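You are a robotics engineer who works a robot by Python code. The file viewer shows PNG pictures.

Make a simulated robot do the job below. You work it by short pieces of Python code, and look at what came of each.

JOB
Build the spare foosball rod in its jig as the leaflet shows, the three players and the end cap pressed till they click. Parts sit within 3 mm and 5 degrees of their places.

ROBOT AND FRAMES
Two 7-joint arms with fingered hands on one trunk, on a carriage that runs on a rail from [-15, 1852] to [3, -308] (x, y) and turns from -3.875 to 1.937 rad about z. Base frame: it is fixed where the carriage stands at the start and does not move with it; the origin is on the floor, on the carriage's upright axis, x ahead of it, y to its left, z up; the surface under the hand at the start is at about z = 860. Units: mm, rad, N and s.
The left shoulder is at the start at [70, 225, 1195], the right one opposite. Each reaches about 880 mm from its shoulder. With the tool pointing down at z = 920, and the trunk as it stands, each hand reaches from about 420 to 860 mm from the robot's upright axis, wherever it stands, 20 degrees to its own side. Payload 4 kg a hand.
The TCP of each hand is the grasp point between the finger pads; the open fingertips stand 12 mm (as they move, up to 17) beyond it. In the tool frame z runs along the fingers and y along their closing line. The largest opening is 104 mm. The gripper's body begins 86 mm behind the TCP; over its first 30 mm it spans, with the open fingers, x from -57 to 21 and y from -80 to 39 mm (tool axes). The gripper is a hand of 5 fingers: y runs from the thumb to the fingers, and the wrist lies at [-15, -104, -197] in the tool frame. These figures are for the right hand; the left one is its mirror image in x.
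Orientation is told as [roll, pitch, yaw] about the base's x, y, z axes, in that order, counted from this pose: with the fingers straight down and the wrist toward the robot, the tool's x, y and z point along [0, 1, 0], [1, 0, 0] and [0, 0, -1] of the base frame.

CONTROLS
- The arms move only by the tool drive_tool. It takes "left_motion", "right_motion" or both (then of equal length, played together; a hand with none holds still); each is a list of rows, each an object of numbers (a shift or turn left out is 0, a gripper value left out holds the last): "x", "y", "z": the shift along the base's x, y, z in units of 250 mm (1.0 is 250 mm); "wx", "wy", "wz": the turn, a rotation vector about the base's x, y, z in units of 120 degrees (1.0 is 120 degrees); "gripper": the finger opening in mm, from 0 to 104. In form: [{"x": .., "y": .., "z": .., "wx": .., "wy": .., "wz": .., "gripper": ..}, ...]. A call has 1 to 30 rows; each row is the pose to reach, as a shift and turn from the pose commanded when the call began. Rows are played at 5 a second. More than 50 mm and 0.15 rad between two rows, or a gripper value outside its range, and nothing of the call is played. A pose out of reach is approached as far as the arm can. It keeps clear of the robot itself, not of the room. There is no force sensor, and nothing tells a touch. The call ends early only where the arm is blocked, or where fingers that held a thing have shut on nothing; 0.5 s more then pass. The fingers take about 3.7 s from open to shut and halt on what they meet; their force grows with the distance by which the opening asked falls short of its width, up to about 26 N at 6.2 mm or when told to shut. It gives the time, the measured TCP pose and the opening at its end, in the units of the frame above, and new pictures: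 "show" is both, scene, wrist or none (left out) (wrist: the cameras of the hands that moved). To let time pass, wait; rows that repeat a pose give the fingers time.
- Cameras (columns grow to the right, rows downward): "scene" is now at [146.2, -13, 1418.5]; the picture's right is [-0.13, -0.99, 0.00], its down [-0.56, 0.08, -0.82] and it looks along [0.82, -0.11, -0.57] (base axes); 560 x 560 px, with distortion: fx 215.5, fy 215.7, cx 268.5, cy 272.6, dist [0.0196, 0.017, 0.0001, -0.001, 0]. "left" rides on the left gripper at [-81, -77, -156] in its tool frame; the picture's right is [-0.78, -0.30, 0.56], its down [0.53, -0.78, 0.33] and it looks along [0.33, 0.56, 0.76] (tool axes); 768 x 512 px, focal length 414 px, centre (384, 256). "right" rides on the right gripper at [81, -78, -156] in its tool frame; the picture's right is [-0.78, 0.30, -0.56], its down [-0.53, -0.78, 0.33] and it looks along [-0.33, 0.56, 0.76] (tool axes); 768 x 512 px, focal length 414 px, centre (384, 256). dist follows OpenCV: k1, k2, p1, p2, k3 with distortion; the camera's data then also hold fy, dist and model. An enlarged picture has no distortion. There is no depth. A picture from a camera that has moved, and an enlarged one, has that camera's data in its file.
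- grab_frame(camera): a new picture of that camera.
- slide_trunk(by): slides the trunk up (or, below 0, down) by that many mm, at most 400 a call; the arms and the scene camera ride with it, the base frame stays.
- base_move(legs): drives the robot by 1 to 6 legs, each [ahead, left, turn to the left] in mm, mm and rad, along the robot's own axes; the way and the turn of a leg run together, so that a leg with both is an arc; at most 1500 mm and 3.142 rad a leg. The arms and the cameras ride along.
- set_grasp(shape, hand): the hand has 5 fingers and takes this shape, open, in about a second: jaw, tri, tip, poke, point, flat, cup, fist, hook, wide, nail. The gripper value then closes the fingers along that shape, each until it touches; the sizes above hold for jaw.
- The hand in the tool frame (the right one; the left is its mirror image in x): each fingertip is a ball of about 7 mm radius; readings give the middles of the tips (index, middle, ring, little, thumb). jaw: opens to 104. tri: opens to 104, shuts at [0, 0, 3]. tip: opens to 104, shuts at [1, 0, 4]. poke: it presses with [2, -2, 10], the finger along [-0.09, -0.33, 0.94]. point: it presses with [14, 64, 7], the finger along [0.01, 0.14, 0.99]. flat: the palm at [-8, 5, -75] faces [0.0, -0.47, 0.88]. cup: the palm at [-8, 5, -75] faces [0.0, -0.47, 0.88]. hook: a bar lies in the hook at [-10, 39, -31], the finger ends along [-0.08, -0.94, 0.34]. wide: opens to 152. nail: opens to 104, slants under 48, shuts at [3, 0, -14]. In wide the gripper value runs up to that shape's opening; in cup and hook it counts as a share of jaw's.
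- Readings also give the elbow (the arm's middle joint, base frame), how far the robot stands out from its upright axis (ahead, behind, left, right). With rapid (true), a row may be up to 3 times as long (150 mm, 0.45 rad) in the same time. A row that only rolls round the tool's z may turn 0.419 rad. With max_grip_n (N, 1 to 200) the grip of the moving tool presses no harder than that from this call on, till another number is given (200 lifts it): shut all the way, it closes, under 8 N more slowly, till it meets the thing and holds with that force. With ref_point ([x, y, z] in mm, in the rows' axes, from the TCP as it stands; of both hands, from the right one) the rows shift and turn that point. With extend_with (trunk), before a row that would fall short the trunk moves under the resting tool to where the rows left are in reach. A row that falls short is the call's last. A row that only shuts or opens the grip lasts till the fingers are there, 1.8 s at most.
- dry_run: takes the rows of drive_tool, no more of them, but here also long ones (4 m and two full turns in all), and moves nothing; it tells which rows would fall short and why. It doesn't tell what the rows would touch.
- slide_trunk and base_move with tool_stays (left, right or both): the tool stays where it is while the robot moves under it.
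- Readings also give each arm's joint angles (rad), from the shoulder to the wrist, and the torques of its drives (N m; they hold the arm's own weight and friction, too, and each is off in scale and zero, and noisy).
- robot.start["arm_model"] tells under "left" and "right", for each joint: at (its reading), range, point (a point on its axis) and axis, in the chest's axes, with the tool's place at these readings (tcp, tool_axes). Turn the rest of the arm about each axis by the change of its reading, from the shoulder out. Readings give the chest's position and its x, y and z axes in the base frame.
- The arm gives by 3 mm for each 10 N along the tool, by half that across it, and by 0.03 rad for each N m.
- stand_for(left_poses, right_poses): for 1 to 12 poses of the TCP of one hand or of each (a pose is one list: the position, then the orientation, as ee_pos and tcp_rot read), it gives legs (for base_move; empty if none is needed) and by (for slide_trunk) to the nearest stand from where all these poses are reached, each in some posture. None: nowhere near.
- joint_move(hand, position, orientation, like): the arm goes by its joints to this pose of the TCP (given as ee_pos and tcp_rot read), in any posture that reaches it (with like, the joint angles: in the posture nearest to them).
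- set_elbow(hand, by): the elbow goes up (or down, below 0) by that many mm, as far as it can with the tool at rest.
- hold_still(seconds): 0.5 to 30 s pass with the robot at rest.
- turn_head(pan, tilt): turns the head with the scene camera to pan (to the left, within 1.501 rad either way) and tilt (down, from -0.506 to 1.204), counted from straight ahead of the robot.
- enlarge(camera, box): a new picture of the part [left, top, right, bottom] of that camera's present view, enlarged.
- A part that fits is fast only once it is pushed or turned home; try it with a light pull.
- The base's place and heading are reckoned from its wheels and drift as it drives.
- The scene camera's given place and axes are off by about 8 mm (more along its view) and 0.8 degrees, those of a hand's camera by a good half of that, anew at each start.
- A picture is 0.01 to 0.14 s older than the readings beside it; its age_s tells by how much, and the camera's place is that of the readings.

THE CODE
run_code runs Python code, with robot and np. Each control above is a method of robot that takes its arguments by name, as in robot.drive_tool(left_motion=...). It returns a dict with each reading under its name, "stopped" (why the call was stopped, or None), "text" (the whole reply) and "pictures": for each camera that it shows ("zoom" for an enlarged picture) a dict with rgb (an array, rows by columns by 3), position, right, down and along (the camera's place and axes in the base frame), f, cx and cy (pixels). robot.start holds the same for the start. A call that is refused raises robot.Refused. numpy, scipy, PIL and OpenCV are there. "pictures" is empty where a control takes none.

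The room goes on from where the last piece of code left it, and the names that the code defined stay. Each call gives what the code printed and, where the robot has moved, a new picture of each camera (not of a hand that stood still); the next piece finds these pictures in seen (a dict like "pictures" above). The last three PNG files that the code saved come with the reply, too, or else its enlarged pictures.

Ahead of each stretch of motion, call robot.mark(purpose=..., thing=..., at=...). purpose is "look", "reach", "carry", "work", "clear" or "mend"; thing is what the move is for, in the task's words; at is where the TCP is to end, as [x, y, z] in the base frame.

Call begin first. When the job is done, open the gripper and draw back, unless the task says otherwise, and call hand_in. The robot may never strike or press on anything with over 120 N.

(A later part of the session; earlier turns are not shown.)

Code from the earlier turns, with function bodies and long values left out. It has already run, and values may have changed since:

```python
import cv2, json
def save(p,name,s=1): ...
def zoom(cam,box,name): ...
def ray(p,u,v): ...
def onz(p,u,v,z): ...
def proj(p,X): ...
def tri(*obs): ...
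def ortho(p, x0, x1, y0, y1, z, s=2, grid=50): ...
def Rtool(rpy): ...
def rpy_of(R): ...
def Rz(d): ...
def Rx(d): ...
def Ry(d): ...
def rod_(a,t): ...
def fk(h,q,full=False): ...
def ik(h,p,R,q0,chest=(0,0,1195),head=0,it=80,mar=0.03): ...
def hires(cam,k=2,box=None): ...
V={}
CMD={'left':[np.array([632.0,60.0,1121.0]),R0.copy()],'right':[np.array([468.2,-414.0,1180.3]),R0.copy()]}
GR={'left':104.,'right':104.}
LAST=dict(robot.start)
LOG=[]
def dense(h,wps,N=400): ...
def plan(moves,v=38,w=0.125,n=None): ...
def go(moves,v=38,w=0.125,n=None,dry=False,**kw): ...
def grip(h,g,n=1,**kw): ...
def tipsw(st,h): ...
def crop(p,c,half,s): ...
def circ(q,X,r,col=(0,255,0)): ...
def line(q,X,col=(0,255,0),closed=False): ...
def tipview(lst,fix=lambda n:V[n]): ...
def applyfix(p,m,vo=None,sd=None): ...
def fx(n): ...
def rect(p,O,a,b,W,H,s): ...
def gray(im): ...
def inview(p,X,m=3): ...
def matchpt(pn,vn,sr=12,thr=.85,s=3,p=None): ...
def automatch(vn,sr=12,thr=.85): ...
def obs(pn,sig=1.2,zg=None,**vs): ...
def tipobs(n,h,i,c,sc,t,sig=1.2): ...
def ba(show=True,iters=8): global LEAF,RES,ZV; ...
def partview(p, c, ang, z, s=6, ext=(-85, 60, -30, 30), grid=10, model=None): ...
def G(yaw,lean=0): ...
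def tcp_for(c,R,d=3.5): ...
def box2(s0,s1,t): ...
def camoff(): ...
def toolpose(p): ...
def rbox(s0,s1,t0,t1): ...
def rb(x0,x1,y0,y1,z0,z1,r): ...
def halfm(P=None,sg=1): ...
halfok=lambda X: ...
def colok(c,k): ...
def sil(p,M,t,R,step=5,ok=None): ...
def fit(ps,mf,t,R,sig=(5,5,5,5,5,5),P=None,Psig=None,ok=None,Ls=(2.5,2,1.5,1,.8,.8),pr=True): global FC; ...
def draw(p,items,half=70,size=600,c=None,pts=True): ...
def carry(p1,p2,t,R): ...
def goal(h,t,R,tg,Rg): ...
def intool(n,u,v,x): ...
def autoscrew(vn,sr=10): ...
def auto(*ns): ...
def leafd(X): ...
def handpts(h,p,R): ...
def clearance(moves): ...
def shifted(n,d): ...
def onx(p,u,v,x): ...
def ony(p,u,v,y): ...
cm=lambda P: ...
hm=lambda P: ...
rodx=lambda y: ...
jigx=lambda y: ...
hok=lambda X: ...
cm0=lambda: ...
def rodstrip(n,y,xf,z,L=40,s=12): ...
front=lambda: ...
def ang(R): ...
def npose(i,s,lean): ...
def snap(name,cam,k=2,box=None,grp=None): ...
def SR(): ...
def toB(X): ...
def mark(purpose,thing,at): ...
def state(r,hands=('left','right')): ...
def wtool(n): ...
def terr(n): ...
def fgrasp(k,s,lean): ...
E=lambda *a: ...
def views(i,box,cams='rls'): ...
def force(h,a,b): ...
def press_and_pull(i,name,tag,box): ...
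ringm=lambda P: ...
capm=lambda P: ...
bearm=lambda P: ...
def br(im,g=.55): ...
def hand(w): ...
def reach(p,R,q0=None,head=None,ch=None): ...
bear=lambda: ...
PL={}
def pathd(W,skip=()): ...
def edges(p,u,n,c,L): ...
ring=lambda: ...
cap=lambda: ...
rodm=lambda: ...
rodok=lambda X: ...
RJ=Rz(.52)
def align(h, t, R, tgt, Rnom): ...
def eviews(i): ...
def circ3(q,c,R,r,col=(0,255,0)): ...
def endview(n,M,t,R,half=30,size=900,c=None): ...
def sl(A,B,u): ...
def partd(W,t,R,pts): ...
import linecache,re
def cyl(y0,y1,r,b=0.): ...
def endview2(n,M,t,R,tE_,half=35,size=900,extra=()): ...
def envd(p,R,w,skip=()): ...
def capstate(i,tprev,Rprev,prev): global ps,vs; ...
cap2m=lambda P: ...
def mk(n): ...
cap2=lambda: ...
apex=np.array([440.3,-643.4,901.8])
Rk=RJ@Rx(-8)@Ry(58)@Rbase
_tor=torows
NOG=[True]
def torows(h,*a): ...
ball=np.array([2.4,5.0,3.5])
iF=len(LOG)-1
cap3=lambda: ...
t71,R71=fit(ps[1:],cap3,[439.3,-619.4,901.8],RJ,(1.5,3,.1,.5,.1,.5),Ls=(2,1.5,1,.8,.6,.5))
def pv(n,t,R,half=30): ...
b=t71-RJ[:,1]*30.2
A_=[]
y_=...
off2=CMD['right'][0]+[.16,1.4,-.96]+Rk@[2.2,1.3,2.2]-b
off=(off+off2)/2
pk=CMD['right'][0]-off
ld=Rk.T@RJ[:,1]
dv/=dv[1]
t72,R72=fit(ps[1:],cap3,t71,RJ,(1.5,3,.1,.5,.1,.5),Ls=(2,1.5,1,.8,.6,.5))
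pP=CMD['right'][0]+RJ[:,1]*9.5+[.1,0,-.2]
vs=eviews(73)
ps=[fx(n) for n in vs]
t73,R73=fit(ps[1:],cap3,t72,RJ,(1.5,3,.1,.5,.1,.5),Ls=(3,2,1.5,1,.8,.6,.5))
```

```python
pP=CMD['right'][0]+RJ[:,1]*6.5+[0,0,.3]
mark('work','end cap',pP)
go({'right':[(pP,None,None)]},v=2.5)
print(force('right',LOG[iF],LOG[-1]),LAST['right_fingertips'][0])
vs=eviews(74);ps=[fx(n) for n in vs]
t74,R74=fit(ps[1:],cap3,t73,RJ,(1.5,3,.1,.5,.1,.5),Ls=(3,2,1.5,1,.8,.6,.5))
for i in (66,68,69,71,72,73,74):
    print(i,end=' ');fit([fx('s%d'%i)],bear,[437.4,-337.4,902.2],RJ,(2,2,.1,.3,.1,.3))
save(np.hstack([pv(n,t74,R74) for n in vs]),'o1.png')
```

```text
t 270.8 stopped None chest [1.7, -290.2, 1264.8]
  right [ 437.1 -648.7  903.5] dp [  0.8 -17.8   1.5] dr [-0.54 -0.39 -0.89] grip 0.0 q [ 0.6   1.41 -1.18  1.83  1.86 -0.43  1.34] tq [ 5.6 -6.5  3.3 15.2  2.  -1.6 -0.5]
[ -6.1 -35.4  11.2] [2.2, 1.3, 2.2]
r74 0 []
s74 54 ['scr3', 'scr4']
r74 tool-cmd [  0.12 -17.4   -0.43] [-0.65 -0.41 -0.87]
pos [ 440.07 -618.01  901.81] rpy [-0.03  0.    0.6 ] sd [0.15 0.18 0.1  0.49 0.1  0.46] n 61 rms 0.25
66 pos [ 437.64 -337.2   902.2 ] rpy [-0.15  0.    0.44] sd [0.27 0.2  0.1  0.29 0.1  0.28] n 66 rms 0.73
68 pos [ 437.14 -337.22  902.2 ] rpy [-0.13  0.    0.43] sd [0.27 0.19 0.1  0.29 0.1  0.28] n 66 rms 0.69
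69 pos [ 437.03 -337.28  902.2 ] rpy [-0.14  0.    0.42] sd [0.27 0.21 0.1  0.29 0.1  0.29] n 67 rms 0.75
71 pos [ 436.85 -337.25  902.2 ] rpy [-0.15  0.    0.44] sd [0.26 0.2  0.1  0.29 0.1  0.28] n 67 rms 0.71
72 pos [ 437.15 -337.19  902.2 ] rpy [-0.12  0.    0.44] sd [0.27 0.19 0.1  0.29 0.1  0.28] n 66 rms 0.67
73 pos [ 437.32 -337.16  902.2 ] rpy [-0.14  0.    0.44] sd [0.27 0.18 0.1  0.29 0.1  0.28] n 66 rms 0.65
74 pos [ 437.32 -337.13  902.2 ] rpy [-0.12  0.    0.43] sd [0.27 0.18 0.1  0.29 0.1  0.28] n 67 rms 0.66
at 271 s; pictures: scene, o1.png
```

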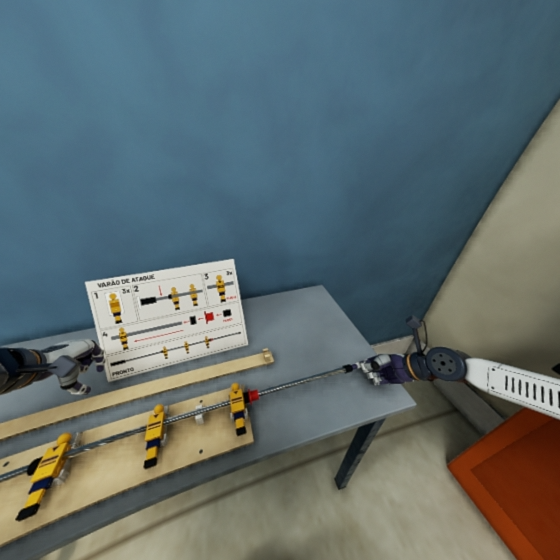

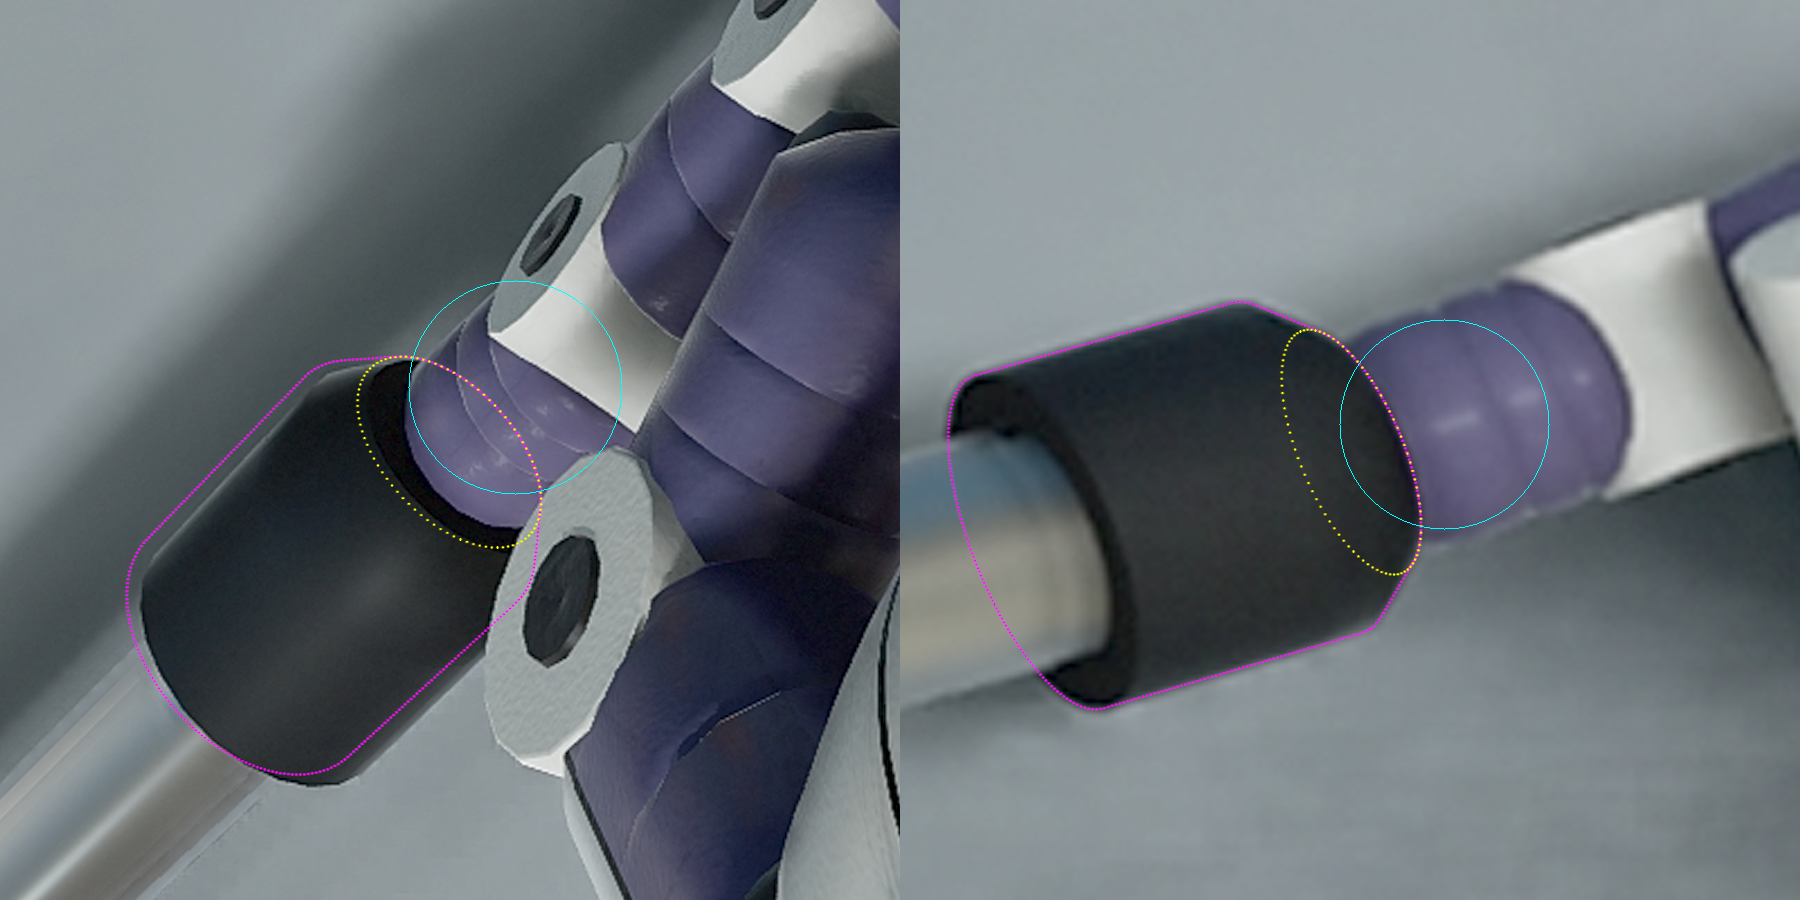

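```python
pc=CMD['right'][0].copy();Rq=G(.5,-50)
cC=np.array([440.0,-627.5,901.7]);pq=cC-Rq@[.5,0,3.0]-[.2,1,-.4]
pre=pq+[0,-30,22]
W=[(pk-RJ[:,1]*6,Rk,None),(pk+[1,-10,8],sl(Rk,Rq,.2),None),(pre,Rq,None)]
r=go({'right':W},dry=True);assert 'every row' in r['text'];print(envd(pre,Rq,104),envd(pre,Rq,10))
mark('clear','end cap',pre)
go({'right':W},v=20)
r=robot.set_grasp(shape='tip',hand='right');state(r,['right']);print(r['right_fingertips']);NOG[0]=False;GR['right']=104.
vs=eviews(75);ps=[fx(n) for n in vs]
t75,R75=fit(ps[1:],cap3,t74,RJ,(1.5,3,.1,.5,.1,.5),Ls=(3,2,1.5,1,.8,.6,.5))
save(np.hstack([br(draw(p,[(cap3(),t75,R75)],45,900,c=apex),.6) for p in (fx('r75'),ps[1])]),'o1.png')
```

```text
14 rows; every row is in reach
right fingertips at the last pose, as now bent (base frame): [[442.0, -657.0, 925.0], [437.0, -702.0, 949.0], [434.0, -719.0, 942.0], [432.0, -732.0, 936.0], [437.0, -688.0, 957.0]]
(np.float64(43.1), 'cap') (np.float64(11.2), 'cap')
t 274.0 stopped None chest [2.4, -285.9, 1265.3]
  right [ 439.8 -659.6  925. ] dp [-0.1  1.5 -0.6] dr [ 0.02  0.34 -0.03] grip 0.0 q [ 0.3   1.35 -0.79  1.66  2.54 -0.57 -0.46] tq [ 8.2 18.9  5.8  1.1  0.6  0.1 -0.1]
t 274.9 stopped None chest [2.3, -286.0, 1265.3]
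  right [ 439.9 -659.8  924.9] dp [ 0.   1.3 -0.7] dr [ 0.19  0.35 -0.09] grip 96.3 q [ 0.31  1.35 -0.79  1.66  2.54 -0.57 -0.45] tq [ 8.2 18.4  6.2  1.5  0.6  0.2 -0.1]
[[-0.2, 56.2, 2.9], [-8.8, -4.0, -47.0], [-25.6, -6.6, -54.2], [-37.4, -9.8, -61.7], [0.6, -57.1, 2.4]]
r75 17 []
s75 55 ['scr3', 'scr4']
r75 tool-cmd [ 0.36  1.16 -0.01] [ 0.05  0.42 -0.09]
pos [ 439.7  -618.38  901.81] rpy [-0.02  0.    0.51] sd [0.15 0.18 0.1  0.49 0.1  0.46] n 62 rms 0.29
at 275 s; pictures: scene, right, left, o1.png
```

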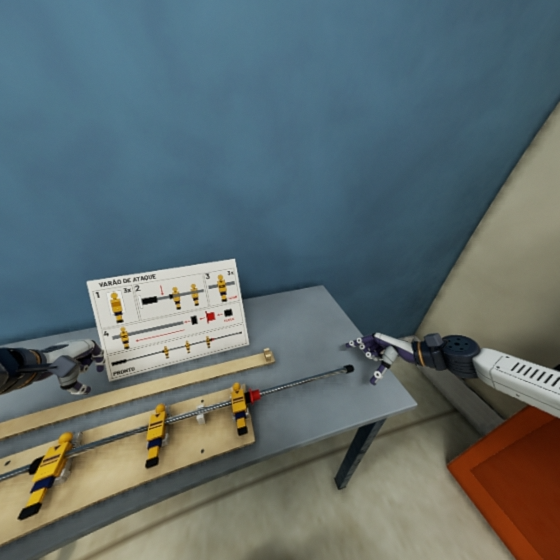

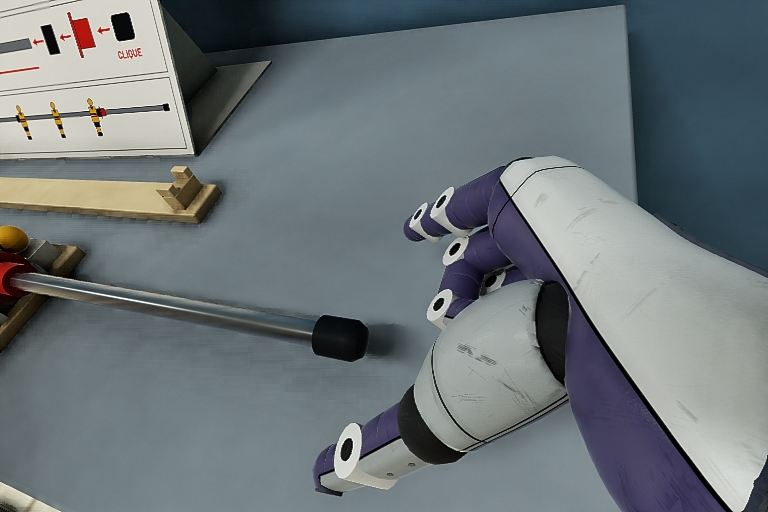

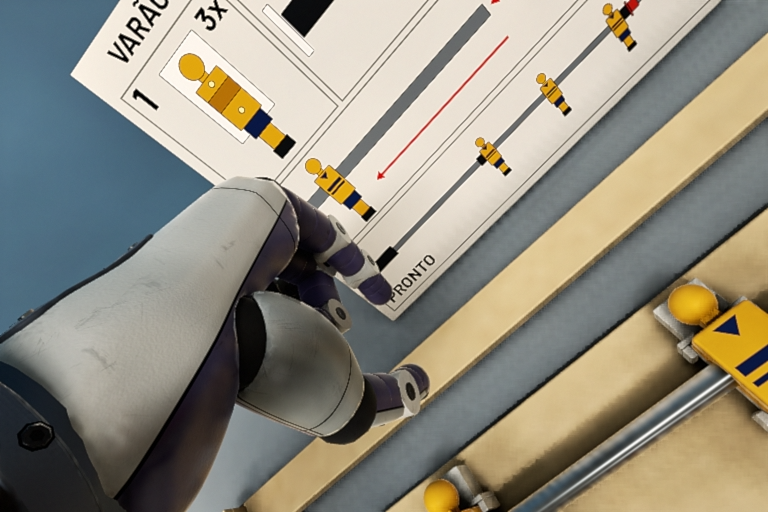

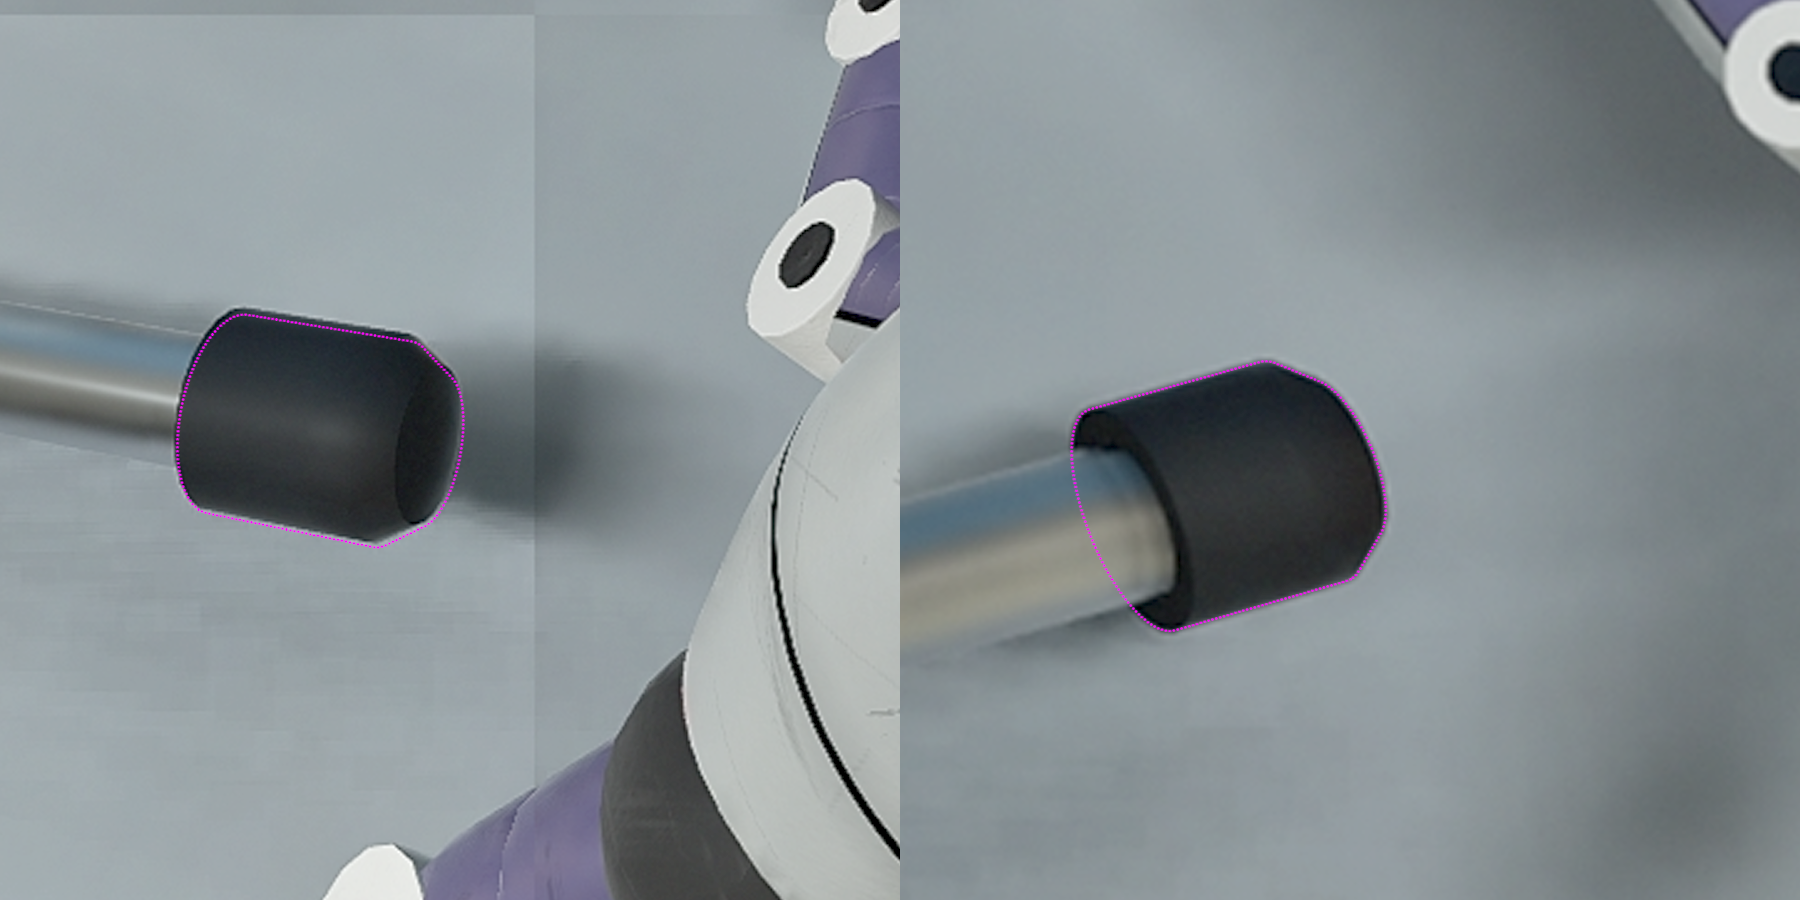

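```python
pq=np.array([440.0,-626.5,902.0])-Rq@[.5,0,3.0]-[.2,1,-.4]
mark('reach','end cap',pq)
go({'right':[(pq,None,30)]},n=12,max_grip_n=12)
grip('right',14,max_grip_n=12);iG=len(LOG)-1
vs=eviews(76);t76,_=fit([fx(vs[1])],cap3,t75,RJ,(.3,3,.1,.1,.1,.1),Ls=(1.5,1,.8,.6,.5));a_=pv(vs[1],t75,RJ,36)
mark('work','end cap',pq-RJ[:,1]*5.5)
go({'right':[(pq-RJ[:,1]*5.5,None,None)]},v=2)
print(force('right',LOG[iG],LOG[-1]),LAST['right_fingertips'])
vs=eviews(77);t77,_=fit([fx(vs[1])],cap3,t75,RJ,(.3,3,.1,.1,.1,.1),Ls=(3,2,1.5,1,.8,.6,.5))
fit([fx('s77')],bear,[437.4,-337.4,902.2],RJ,(2,2,.1,.3,.1,.3))
save(np.hstack([a_,pv(vs[1],t75,RJ,36)]),'o1.png')
```

```text
t 278.3 stopped None chest [2.3, -285.9, 1265.3]
  right [ 440.9 -629.5  903.3] dp [ 1.1  0.6 -0.6] dr [ 0.07  0.4  -0.21] grip 31.8 q [ 0.31  1.29 -0.83  1.69  2.46 -0.49 -0.42] tq [ 8.4 16.9  6.   1.9  0.6  0.2 -0.1]
t 280.1 stopped None chest [2.4, -286.1, 1265.2]
  right [ 440.9 -629.5  902.8] dp [ 1.1  0.6 -1.1] dr [ 0.07  0.4  -0.21] grip 19.1 q [ 0.31  1.29 -0.83  1.69  2.46 -0.49 -0.42] tq [ 9.  17.2  6.7  2.3  0.7  0.4  0. ]
r76 13 []
s76 55 ['scr3', 'scr4']
r76 tool-cmd [ 0.81  1.49 -1.04] [ 0.03  0.34 -0.2 ]
pos [ 440.36 -618.36  901.85] rpy [-0.01  0.    0.53] sd [0.19 0.22 0.1  0.1  0.1  0.1 ] n 34 rms 0.69
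t 281.6 stopped None chest [2.5, -285.4, 1265.2]
  right [ 440.1 -634.1  904.1] dp [0.3 1.6 0.2] dr [0.07 0.34 0.02] grip 16.9 q [ 0.3   1.29 -0.82  1.68  2.48 -0.51 -0.43] tq [ 8.7 20.   7.   0.5  0.5  0.8 -0.1]
[ 1.3  5.  -1. ] [[-0.3, 14.9, 3.9], [-7.6, -1.9, -57.3], [-24.8, -3.8, -66.1], [-37.3, -6.9, -71.2], [0.6, -16.2, 2.6]]
r77 13 []
s77 56 ['scr3', 'scr4']
r77 tool-cmd [ 0.49  3.5  -0.27] [ 0.11  0.35 -0.09]
pos [ 440.24 -621.11  901.84] rpy [-0.01  0.    0.53] sd [0.15 0.2  0.1  0.1  0.1  0.1 ] n 37 rms 0.38
pos [ 437.53 -339.87  902.2 ] rpy [-0.13  0.    0.45] sd [0.25 0.21 0.1  0.29 0.1  0.29] n 67 rms 0.77
at 282 s; pictures: scene, right, o1.png
```

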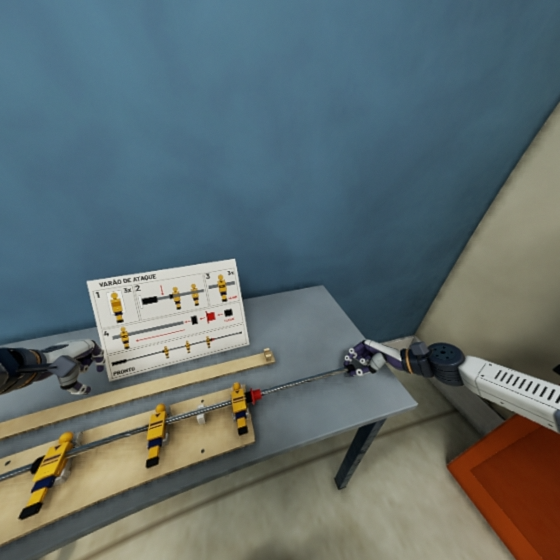

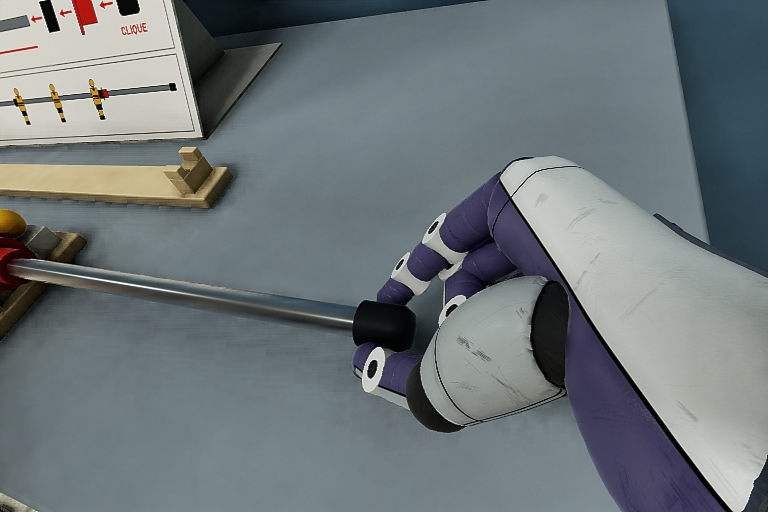

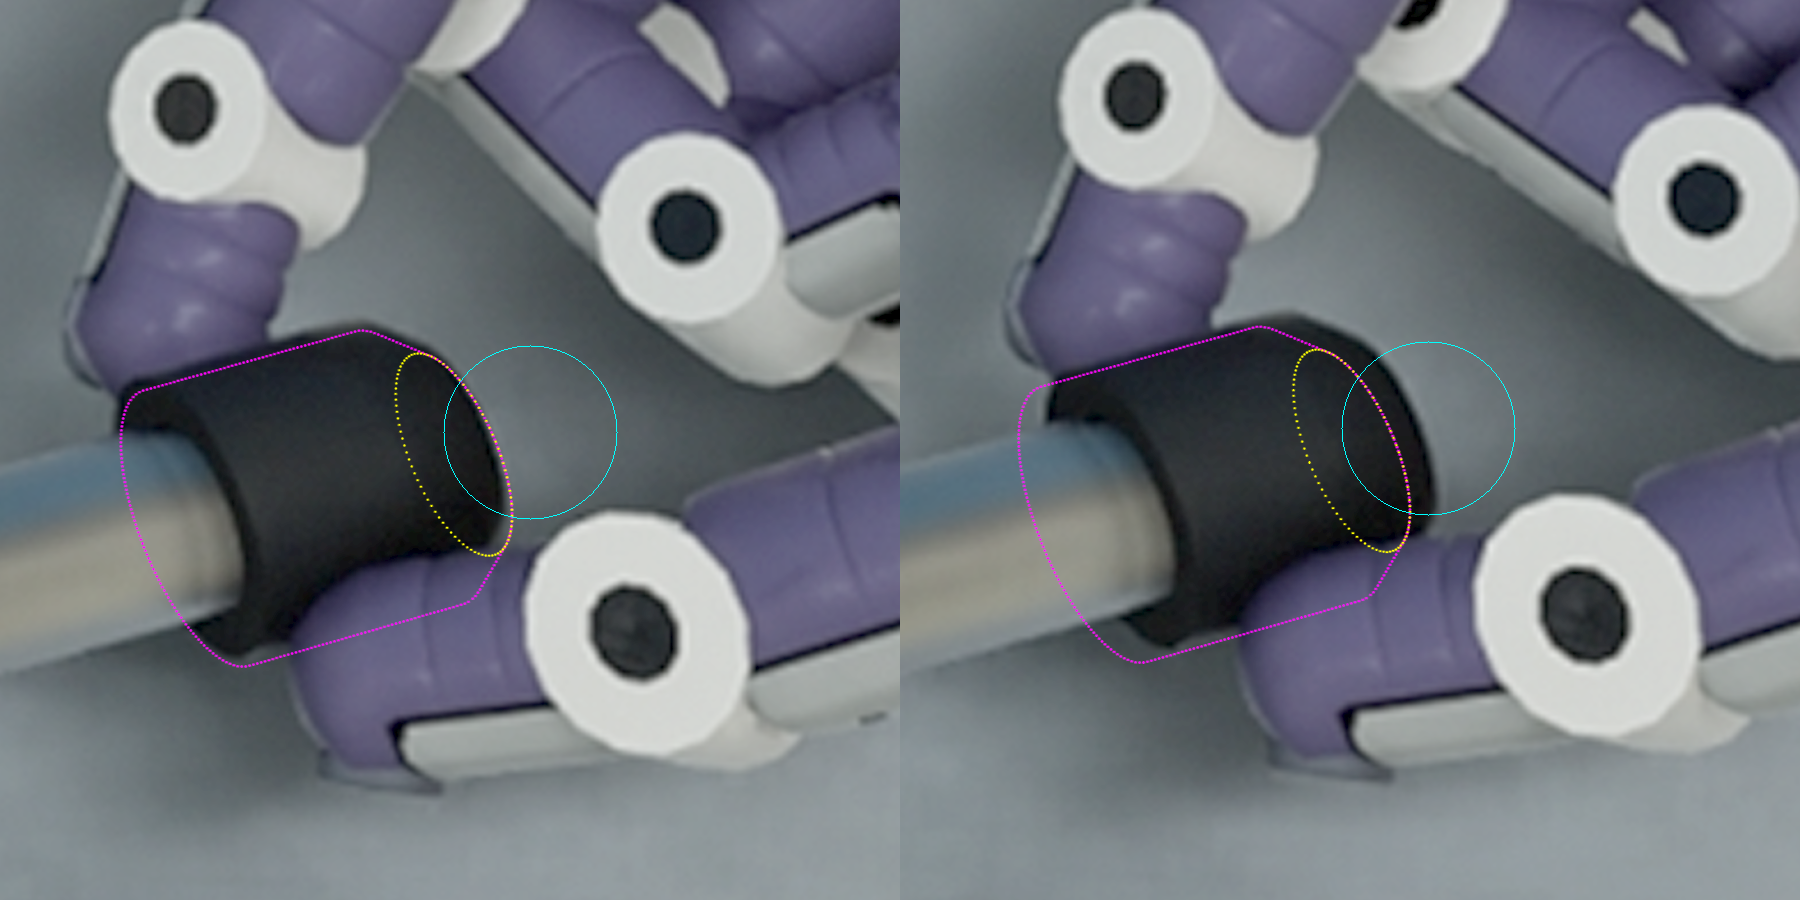

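```python
print(PL.keys() if hasattr(PL,'keys') else len(PL))
for n in ('s66','s75','s76','s77'):
    for k in (2,3):
        print(n,k,end=' ');fit([fx(n)],front,*PL[k],(2,4,.1,1,1,1),Ls=(3,2.5,2,1.5,1,.8,.6))
snap('s77p','scene',8,[215,370,285,440],grp='s77')
c=np.array([425,-325,902.])
save(np.hstack([draw(fx(n),[(front(),*PL[3]),(bear(),np.array([437.4,-337.2,902.2]),RJ)],65,900,c=c) for n in ('s75','s77p')]),'o1.png')
```

```text
dict_keys([1, 2, 3])
s66 2 pos [ 435.89 -114.46  902.21] rpy [ 0.15 -0.14  0.46] sd [0.17 0.13 0.1  0.86 0.39 0.19] n 179 rms 0.65
s66 3 pos [ 437.48 -304.58  902.06] rpy [ 0.53 -0.04  0.06] sd [0.2  0.16 0.1  0.82 0.44 0.19] n 157 rms 0.7
s75 2 pos [ 435.23 -114.58  902.21] rpy [ 0.18 -0.07  0.38] sd [0.17 0.14 0.1  0.86 0.39 0.19] n 183 rms 0.67
s75 3 pos [ 436.94 -304.65  902.06] rpy [ 0.48 -0.12  0.01] sd [0.19 0.16 0.1  0.82 0.44 0.19] n 156 rms 0.68
s76 2 pos [ 435.57 -114.56  902.21] rpy [ 0.11 -0.18  0.48] sd [0.17 0.14 0.1  0.86 0.38 0.19] n 182 rms 0.65
s76 3 pos [ 437.45 -304.64  902.06] rpy [ 0.52 -0.05  0.09] sd [0.2  0.16 0.1  0.82 0.45 0.19] n 154 rms 0.67
s77 2 pos [ 435.66 -114.63  902.21] rpy [ 0.1  -0.11  0.51] sd [0.17 0.14 0.1  0.86 0.39 0.19] n 181 rms 0.67
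s77 3 pos [ 437.52 -304.79  902.06] rpy [ 0.41 -0.07  0.12] sd [0.2  0.16 0.1  0.81 0.44 0.19] n 158 rms 0.68
at 282 s; pictures: o1.png
```

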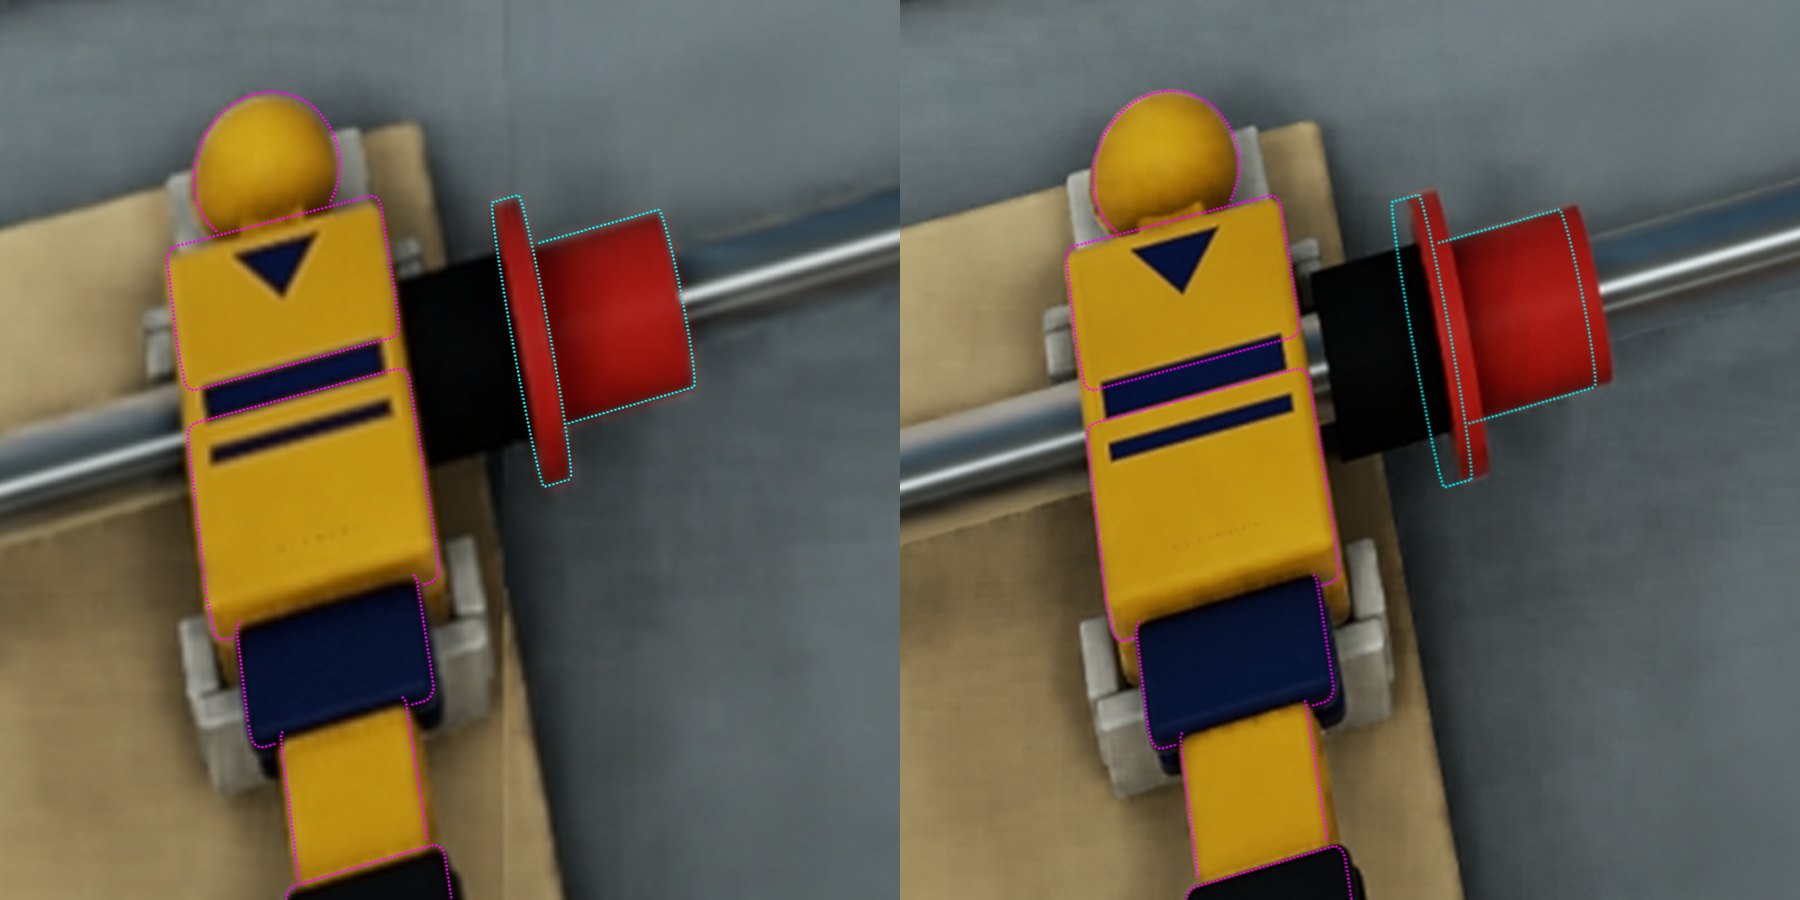

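```python
snap('s77l','scene',8,[5,420,85,500],grp='s77')
pR=CMD['right'][0]+RJ[:,1]*8.0
mark('work','rod',pR)
go({'right':[(pR,None,None)]},v=2.5)
print(force('right',LOG[iG],LOG[-1]),LAST['right_fingertips'])
vs=eviews(78);t78,_=fit([fx(vs[1])],cap3,t75,RJ,(.3,3,.1,.1,.1,.1),Ls=(3,2,1.5,1,.8,.6,.5))
fit([fx('s78')],bear,[437.4,-337.4,902.2],RJ,(2,2,.1,.3,.1,.3))
snap('s78p','scene',8,[215,370,285,440],grp='s78');snap('s78l','scene',8,[5,420,85,500],grp='s78')
save(np.hstack([draw(fx(n),[(front(),*PL[3]),(bear(),np.array([437.4,-337.2,902.2]),RJ)],65,900,c=c) for n in ('s77p','s78p')]),'o1.png')
save(np.hstack([cv2.resize(V[n]['rgb'],(900,900),interpolation=cv2.INTER_CUBIC) for n in ('s77l','s78l')]),'o2.png')
```

```text
t 283.3 stopped None chest [2.2, -287.9, 1265.1]
  right [ 440.8 -629.6  902.2] dp [ 1.  -1.9 -1.7] dr [ 0.02  0.46 -0.21] grip 16.5 q [ 0.3   1.29 -0.83  1.7   2.46 -0.48 -0.41] tq [ 8.2 15.6  6.3  3.6  1.  -0.4 -0. ]
[ 2.3 -2.5 -1.5] [[-0.3, 14.9, 3.9], [-7.6, -1.9, -57.3], [-24.8, -3.8, -66.1], [-37.3, -6.9, -71.2], [-1.0, -15.2, 2.6]]
r78 13 []
s78 54 ['scr3', 'scr4']
r78 tool-cmd [ 0.08 -0.92  0.11] [ 0.03  0.38 -0.25]
pos [ 440.25 -618.47  901.84] rpy [-0.01  0.    0.53] sd [0.17 0.21 0.1  0.1  0.1  0.1 ] n 34 rms 0.44
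pos [ 437.54 -337.32  902.2 ] rpy [-0.15  0.    0.45] sd [0.26 0.2  0.1  0.29 0.1  0.28] n 67 rms 0.71
at 283 s; pictures: scene, right, o1.png, o2.png
```

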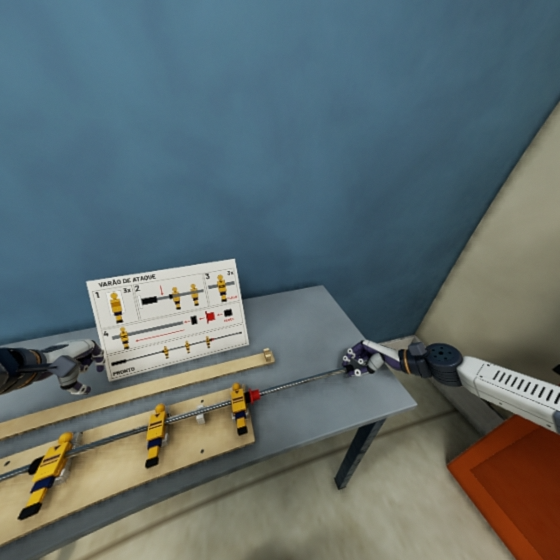

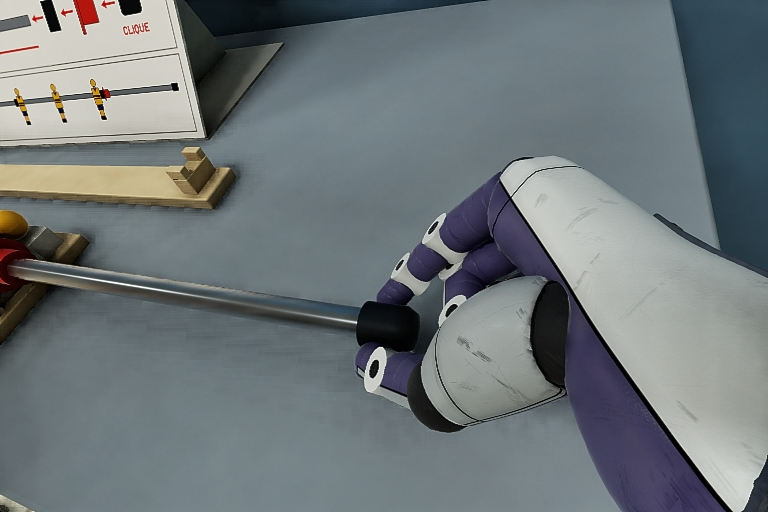

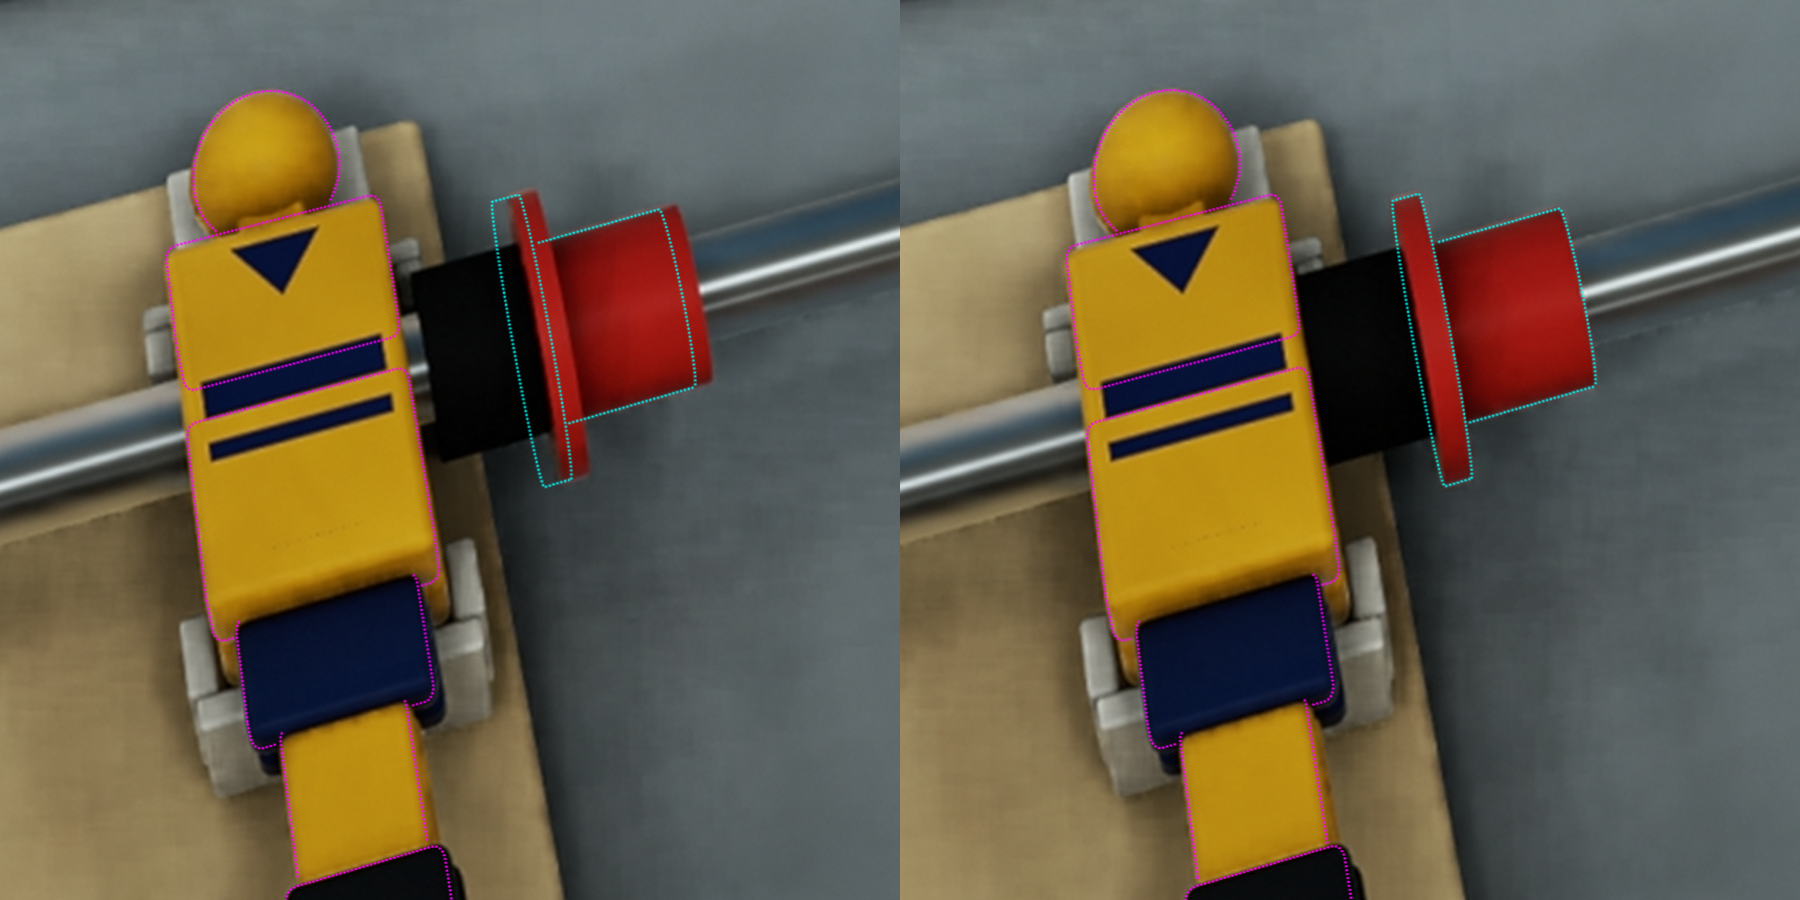

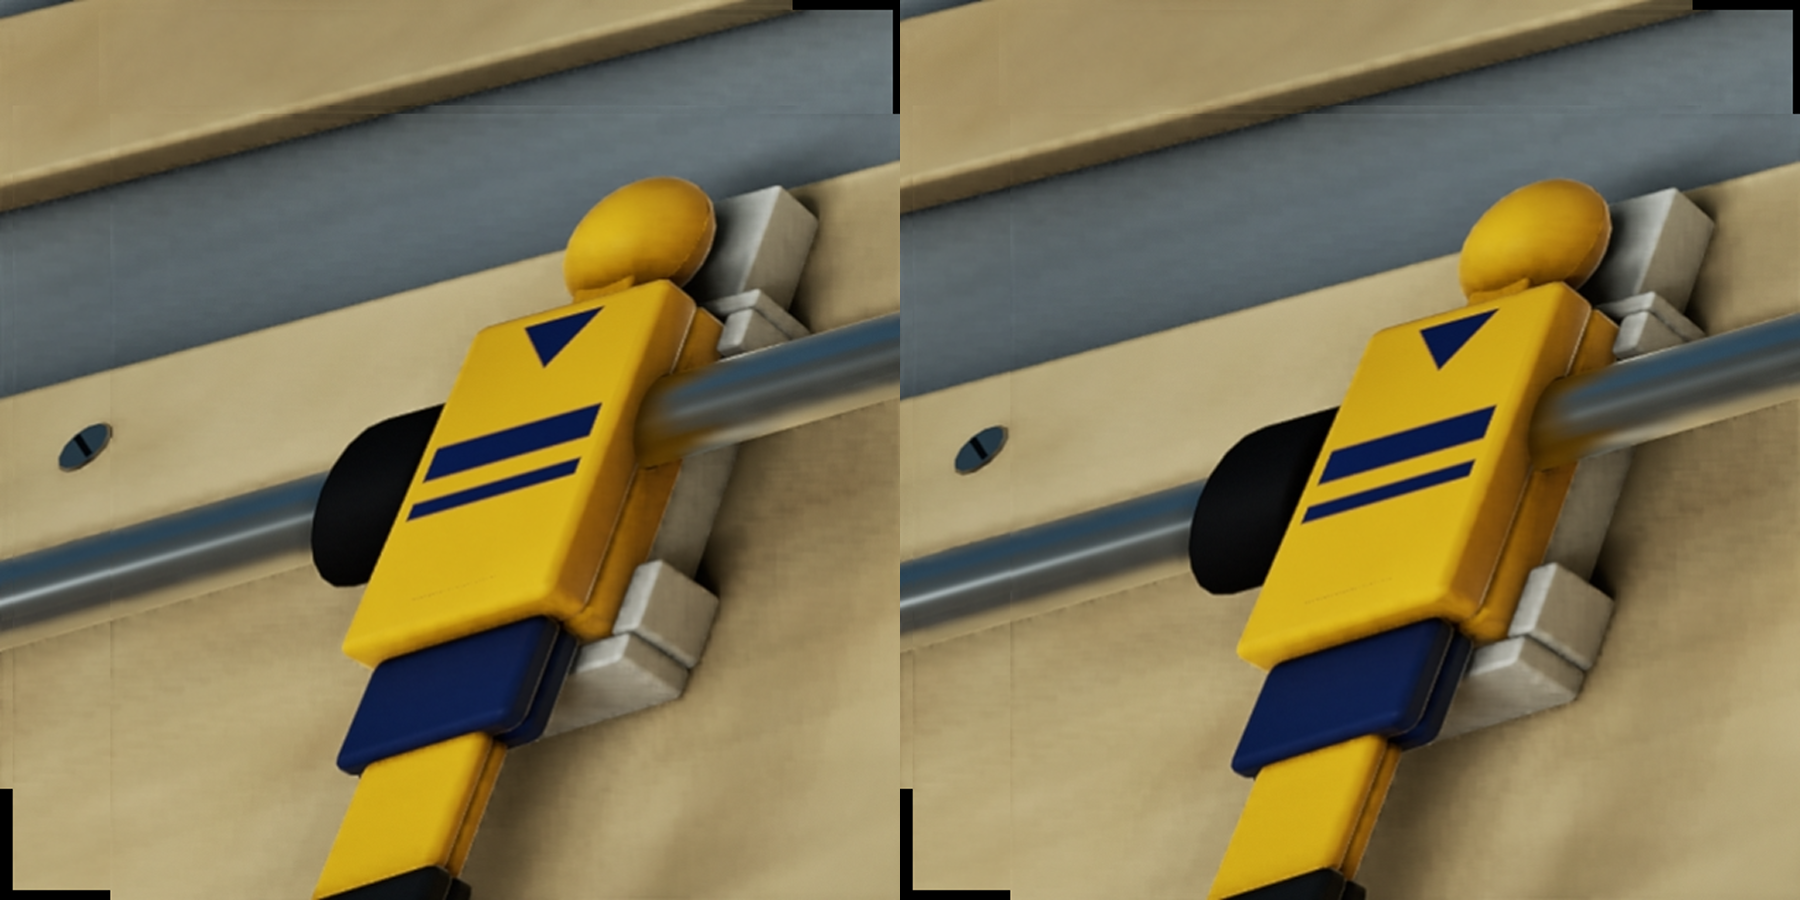

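```python
pc=CMD['right'][0].copy();pE=pc+[-25,-35,110]
mark('clear','end cap',pE)
grip('right',40)
go({'right':[(pc+[0,-16,22],None,48),(pE,G(.5,-30),70)]},max_grip_n=200)
vs=eviews(79)
print('cap');fit([fx(vs[1])],cap3,t75,RJ,(2,3,.1,2,.1,2),Ls=(2,1.5,1,.8,.6,.5))
snap('s79p','scene',8,[215,370,285,440],grp='s79');snap('s79l','scene',8,[5,420,85,500],grp='s79')
print('bear');fit([fx('s79p')],bear,[437.4,-337.4,902.2],RJ,(2,2,.1,2,.1,2))
for k,n in ((1,'s79l'),(2,'s79'),(3,'s79p')):
    print('P',k,PL[k][0],end=' ');fit([fx(n)],front,*PL[k],(2,4,.1,2,2,2))
tL=np.array([433.7,109.5,902.4])
for n in V:
    if n[0]=='s' and re.match(r's\d+',n) and int(re.match(r's(\d+)',n).group(1))>=28:
        p=fx(n);u=proj(p,tL).ravel();H,Wd=p['rgb'].shape[:2]
        if 40<u[0]<Wd-40 and 40<u[1]<H-40:
            try: print(n,round(V[n]['st']['t']),end=' ');fit([p],ring,tL,RJ,(2,4,.1,.1,.1,.1),ok=lambda X:X[:,1]>-9,Ls=(3,2.5,2,1.5,1,.8))
            except Exception as e: print('x')
z=hires('scene',4,[0,330,400,540]);save(cv2.resize(z['rgb'],(1800,int(1800*z['rgb'].shape[0]/z['rgb'].shape[1]))),'o1.png')
```

```text
t 284.9 stopped None chest [2.9, -285.8, 1265.0]
  right [ 439.4 -626.9  904.3] dp [-0.4  0.8  0.4] dr [ 0.13  0.4  -0.09] grip 38.7 q [ 0.3   1.29 -0.83  1.7   2.46 -0.48 -0.41] tq [ 8.3 17.2  6.1  1.8  0.6  0.2 -0.1]
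t 286.7 stopped None chest [2.9, -285.7, 1264.9]
  right [ 416.5 -662.9 1014.7] dp [ 1.7 -0.2  0.8] dr [-0.15 -0.17 -0.38] grip 72.6 q [ 0.44  1.64 -0.77  2.05  1.86 -0.49  0.25] tq [ 7.2 16.5  6.3 -0.2  0.3  1.1 -0.1]
r79 3 []
s79 55 ['scr3', 'scr4']
r79 tool-cmd [ 0.8   0.21 -0.04] [-0.15 -0.22 -0.34]
cap
pos [ 440.28 -618.32  901.81] rpy [-0.27  0.    0.46] sd [0.21 0.26 0.1  1.75 0.1  1.14] n 62 rms 0.26
bear
pos [ 437.36 -337.54  902.2 ] rpy [-2.    0.   -0.47] sd [0.17 0.09 0.1  0.38 0.1  0.4 ] n 109 rms 0.49
P 1 [433.985  74.651 902.467] pos [433.66  74.41 902.47] rpy [-0.98  0.1   1.11] sd [0.11 0.11 0.1  0.97 0.23 0.16] n 202 rms 0.7
P 2 [ 435.891 -114.656  902.203] pos [ 435.66 -114.62  902.21] rpy [ 0.42 -0.12  0.52] sd [0.18 0.16 0.1  1.3  0.42 0.19] n 181 rms 0.68
P 3 [ 437.427 -304.894  902.054] pos [ 437.5  -304.7   902.06] rpy [ 0.91 -0.05 -0.04] sd [0.12 0.11 0.1  0.73 0.25 0.11] n 219 rms 0.69
s28 100 pos [435.41 109.15 902.4 ] rpy [-0.   -0.    0.52] sd [0.92 0.65 0.1  0.1  0.1  0.1 ] n 4 rms 0.76
s29 101 pos [433.62 108.27 902.4 ] rpy [ 0.   -0.    0.52] sd [1.86 0.73 0.1  0.1  0.1  0.1 ] n 4 rms 0.32
s30 107 pos [433.91 110.85 902.4 ] rpy [ 0.   -0.    0.52] sd [0.34 1.79 0.1  0.1  0.1  0.1 ] n 7 rms 0.51
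s32 109 pos [433.93 108.11 902.4 ] rpy [-0.   -0.    0.52] sd [0.37 0.56 0.1  0.1  0.1  0.1 ] n 9 rms 0.22
s33 114 pos [431.82 107.41 902.4 ] rpy [ 0.   -0.    0.52] sd [0.56 0.5  0.1  0.1  0.1  0.1 ] n 5 rms 0.26
s34 116 pos [434.07 108.46 902.4 ] rpy [0.   0.   0.52] sd [0.44 0.45 0.1  0.1  0.1  0.1 ] n 7 rms 0.28
s35 123 pos [433.49 107.88 902.4 ] rpy [-0.   -0.    0.52] sd [0.37 0.36 0.1  0.1  0.1  0.1 ] n 23 rms 0.49
s41 160 pos [433.66 107.84 902.4 ] rpy [-0.   -0.    0.52] sd [0.38 0.37 0.1  0.1  0.1  0.1 ] n 23 rms 0.51
s47 196 pos [434.04 107.89 902.4 ] rpy [-0.   -0.    0.52] sd [0.24 0.23 0.1  0.1  0.1  0.1 ] n 34 rms 0.49
s77l 282 pos [433.71 105.52 902.4 ] rpy [-0.    0.    0.52] sd [0.15 0.15 0.1  0.1  0.1  0.1 ] n 45 rms 0.48
s78l 283 pos [433.67 108.13 902.4 ] rpy [-0.   -0.    0.52] sd [0.14 0.15 0.1  0.1  0.1  0.1 ] n 47 rms 0.49
s79l 287 pos [433.49 108.05 902.4 ] rpy [-0.   -0.    0.52] sd [0.14 0.15 0.1  0.1  0.1  0.1 ] n 47 rms 0.48
at 287 s; pictures: scene, right, o1.png
```

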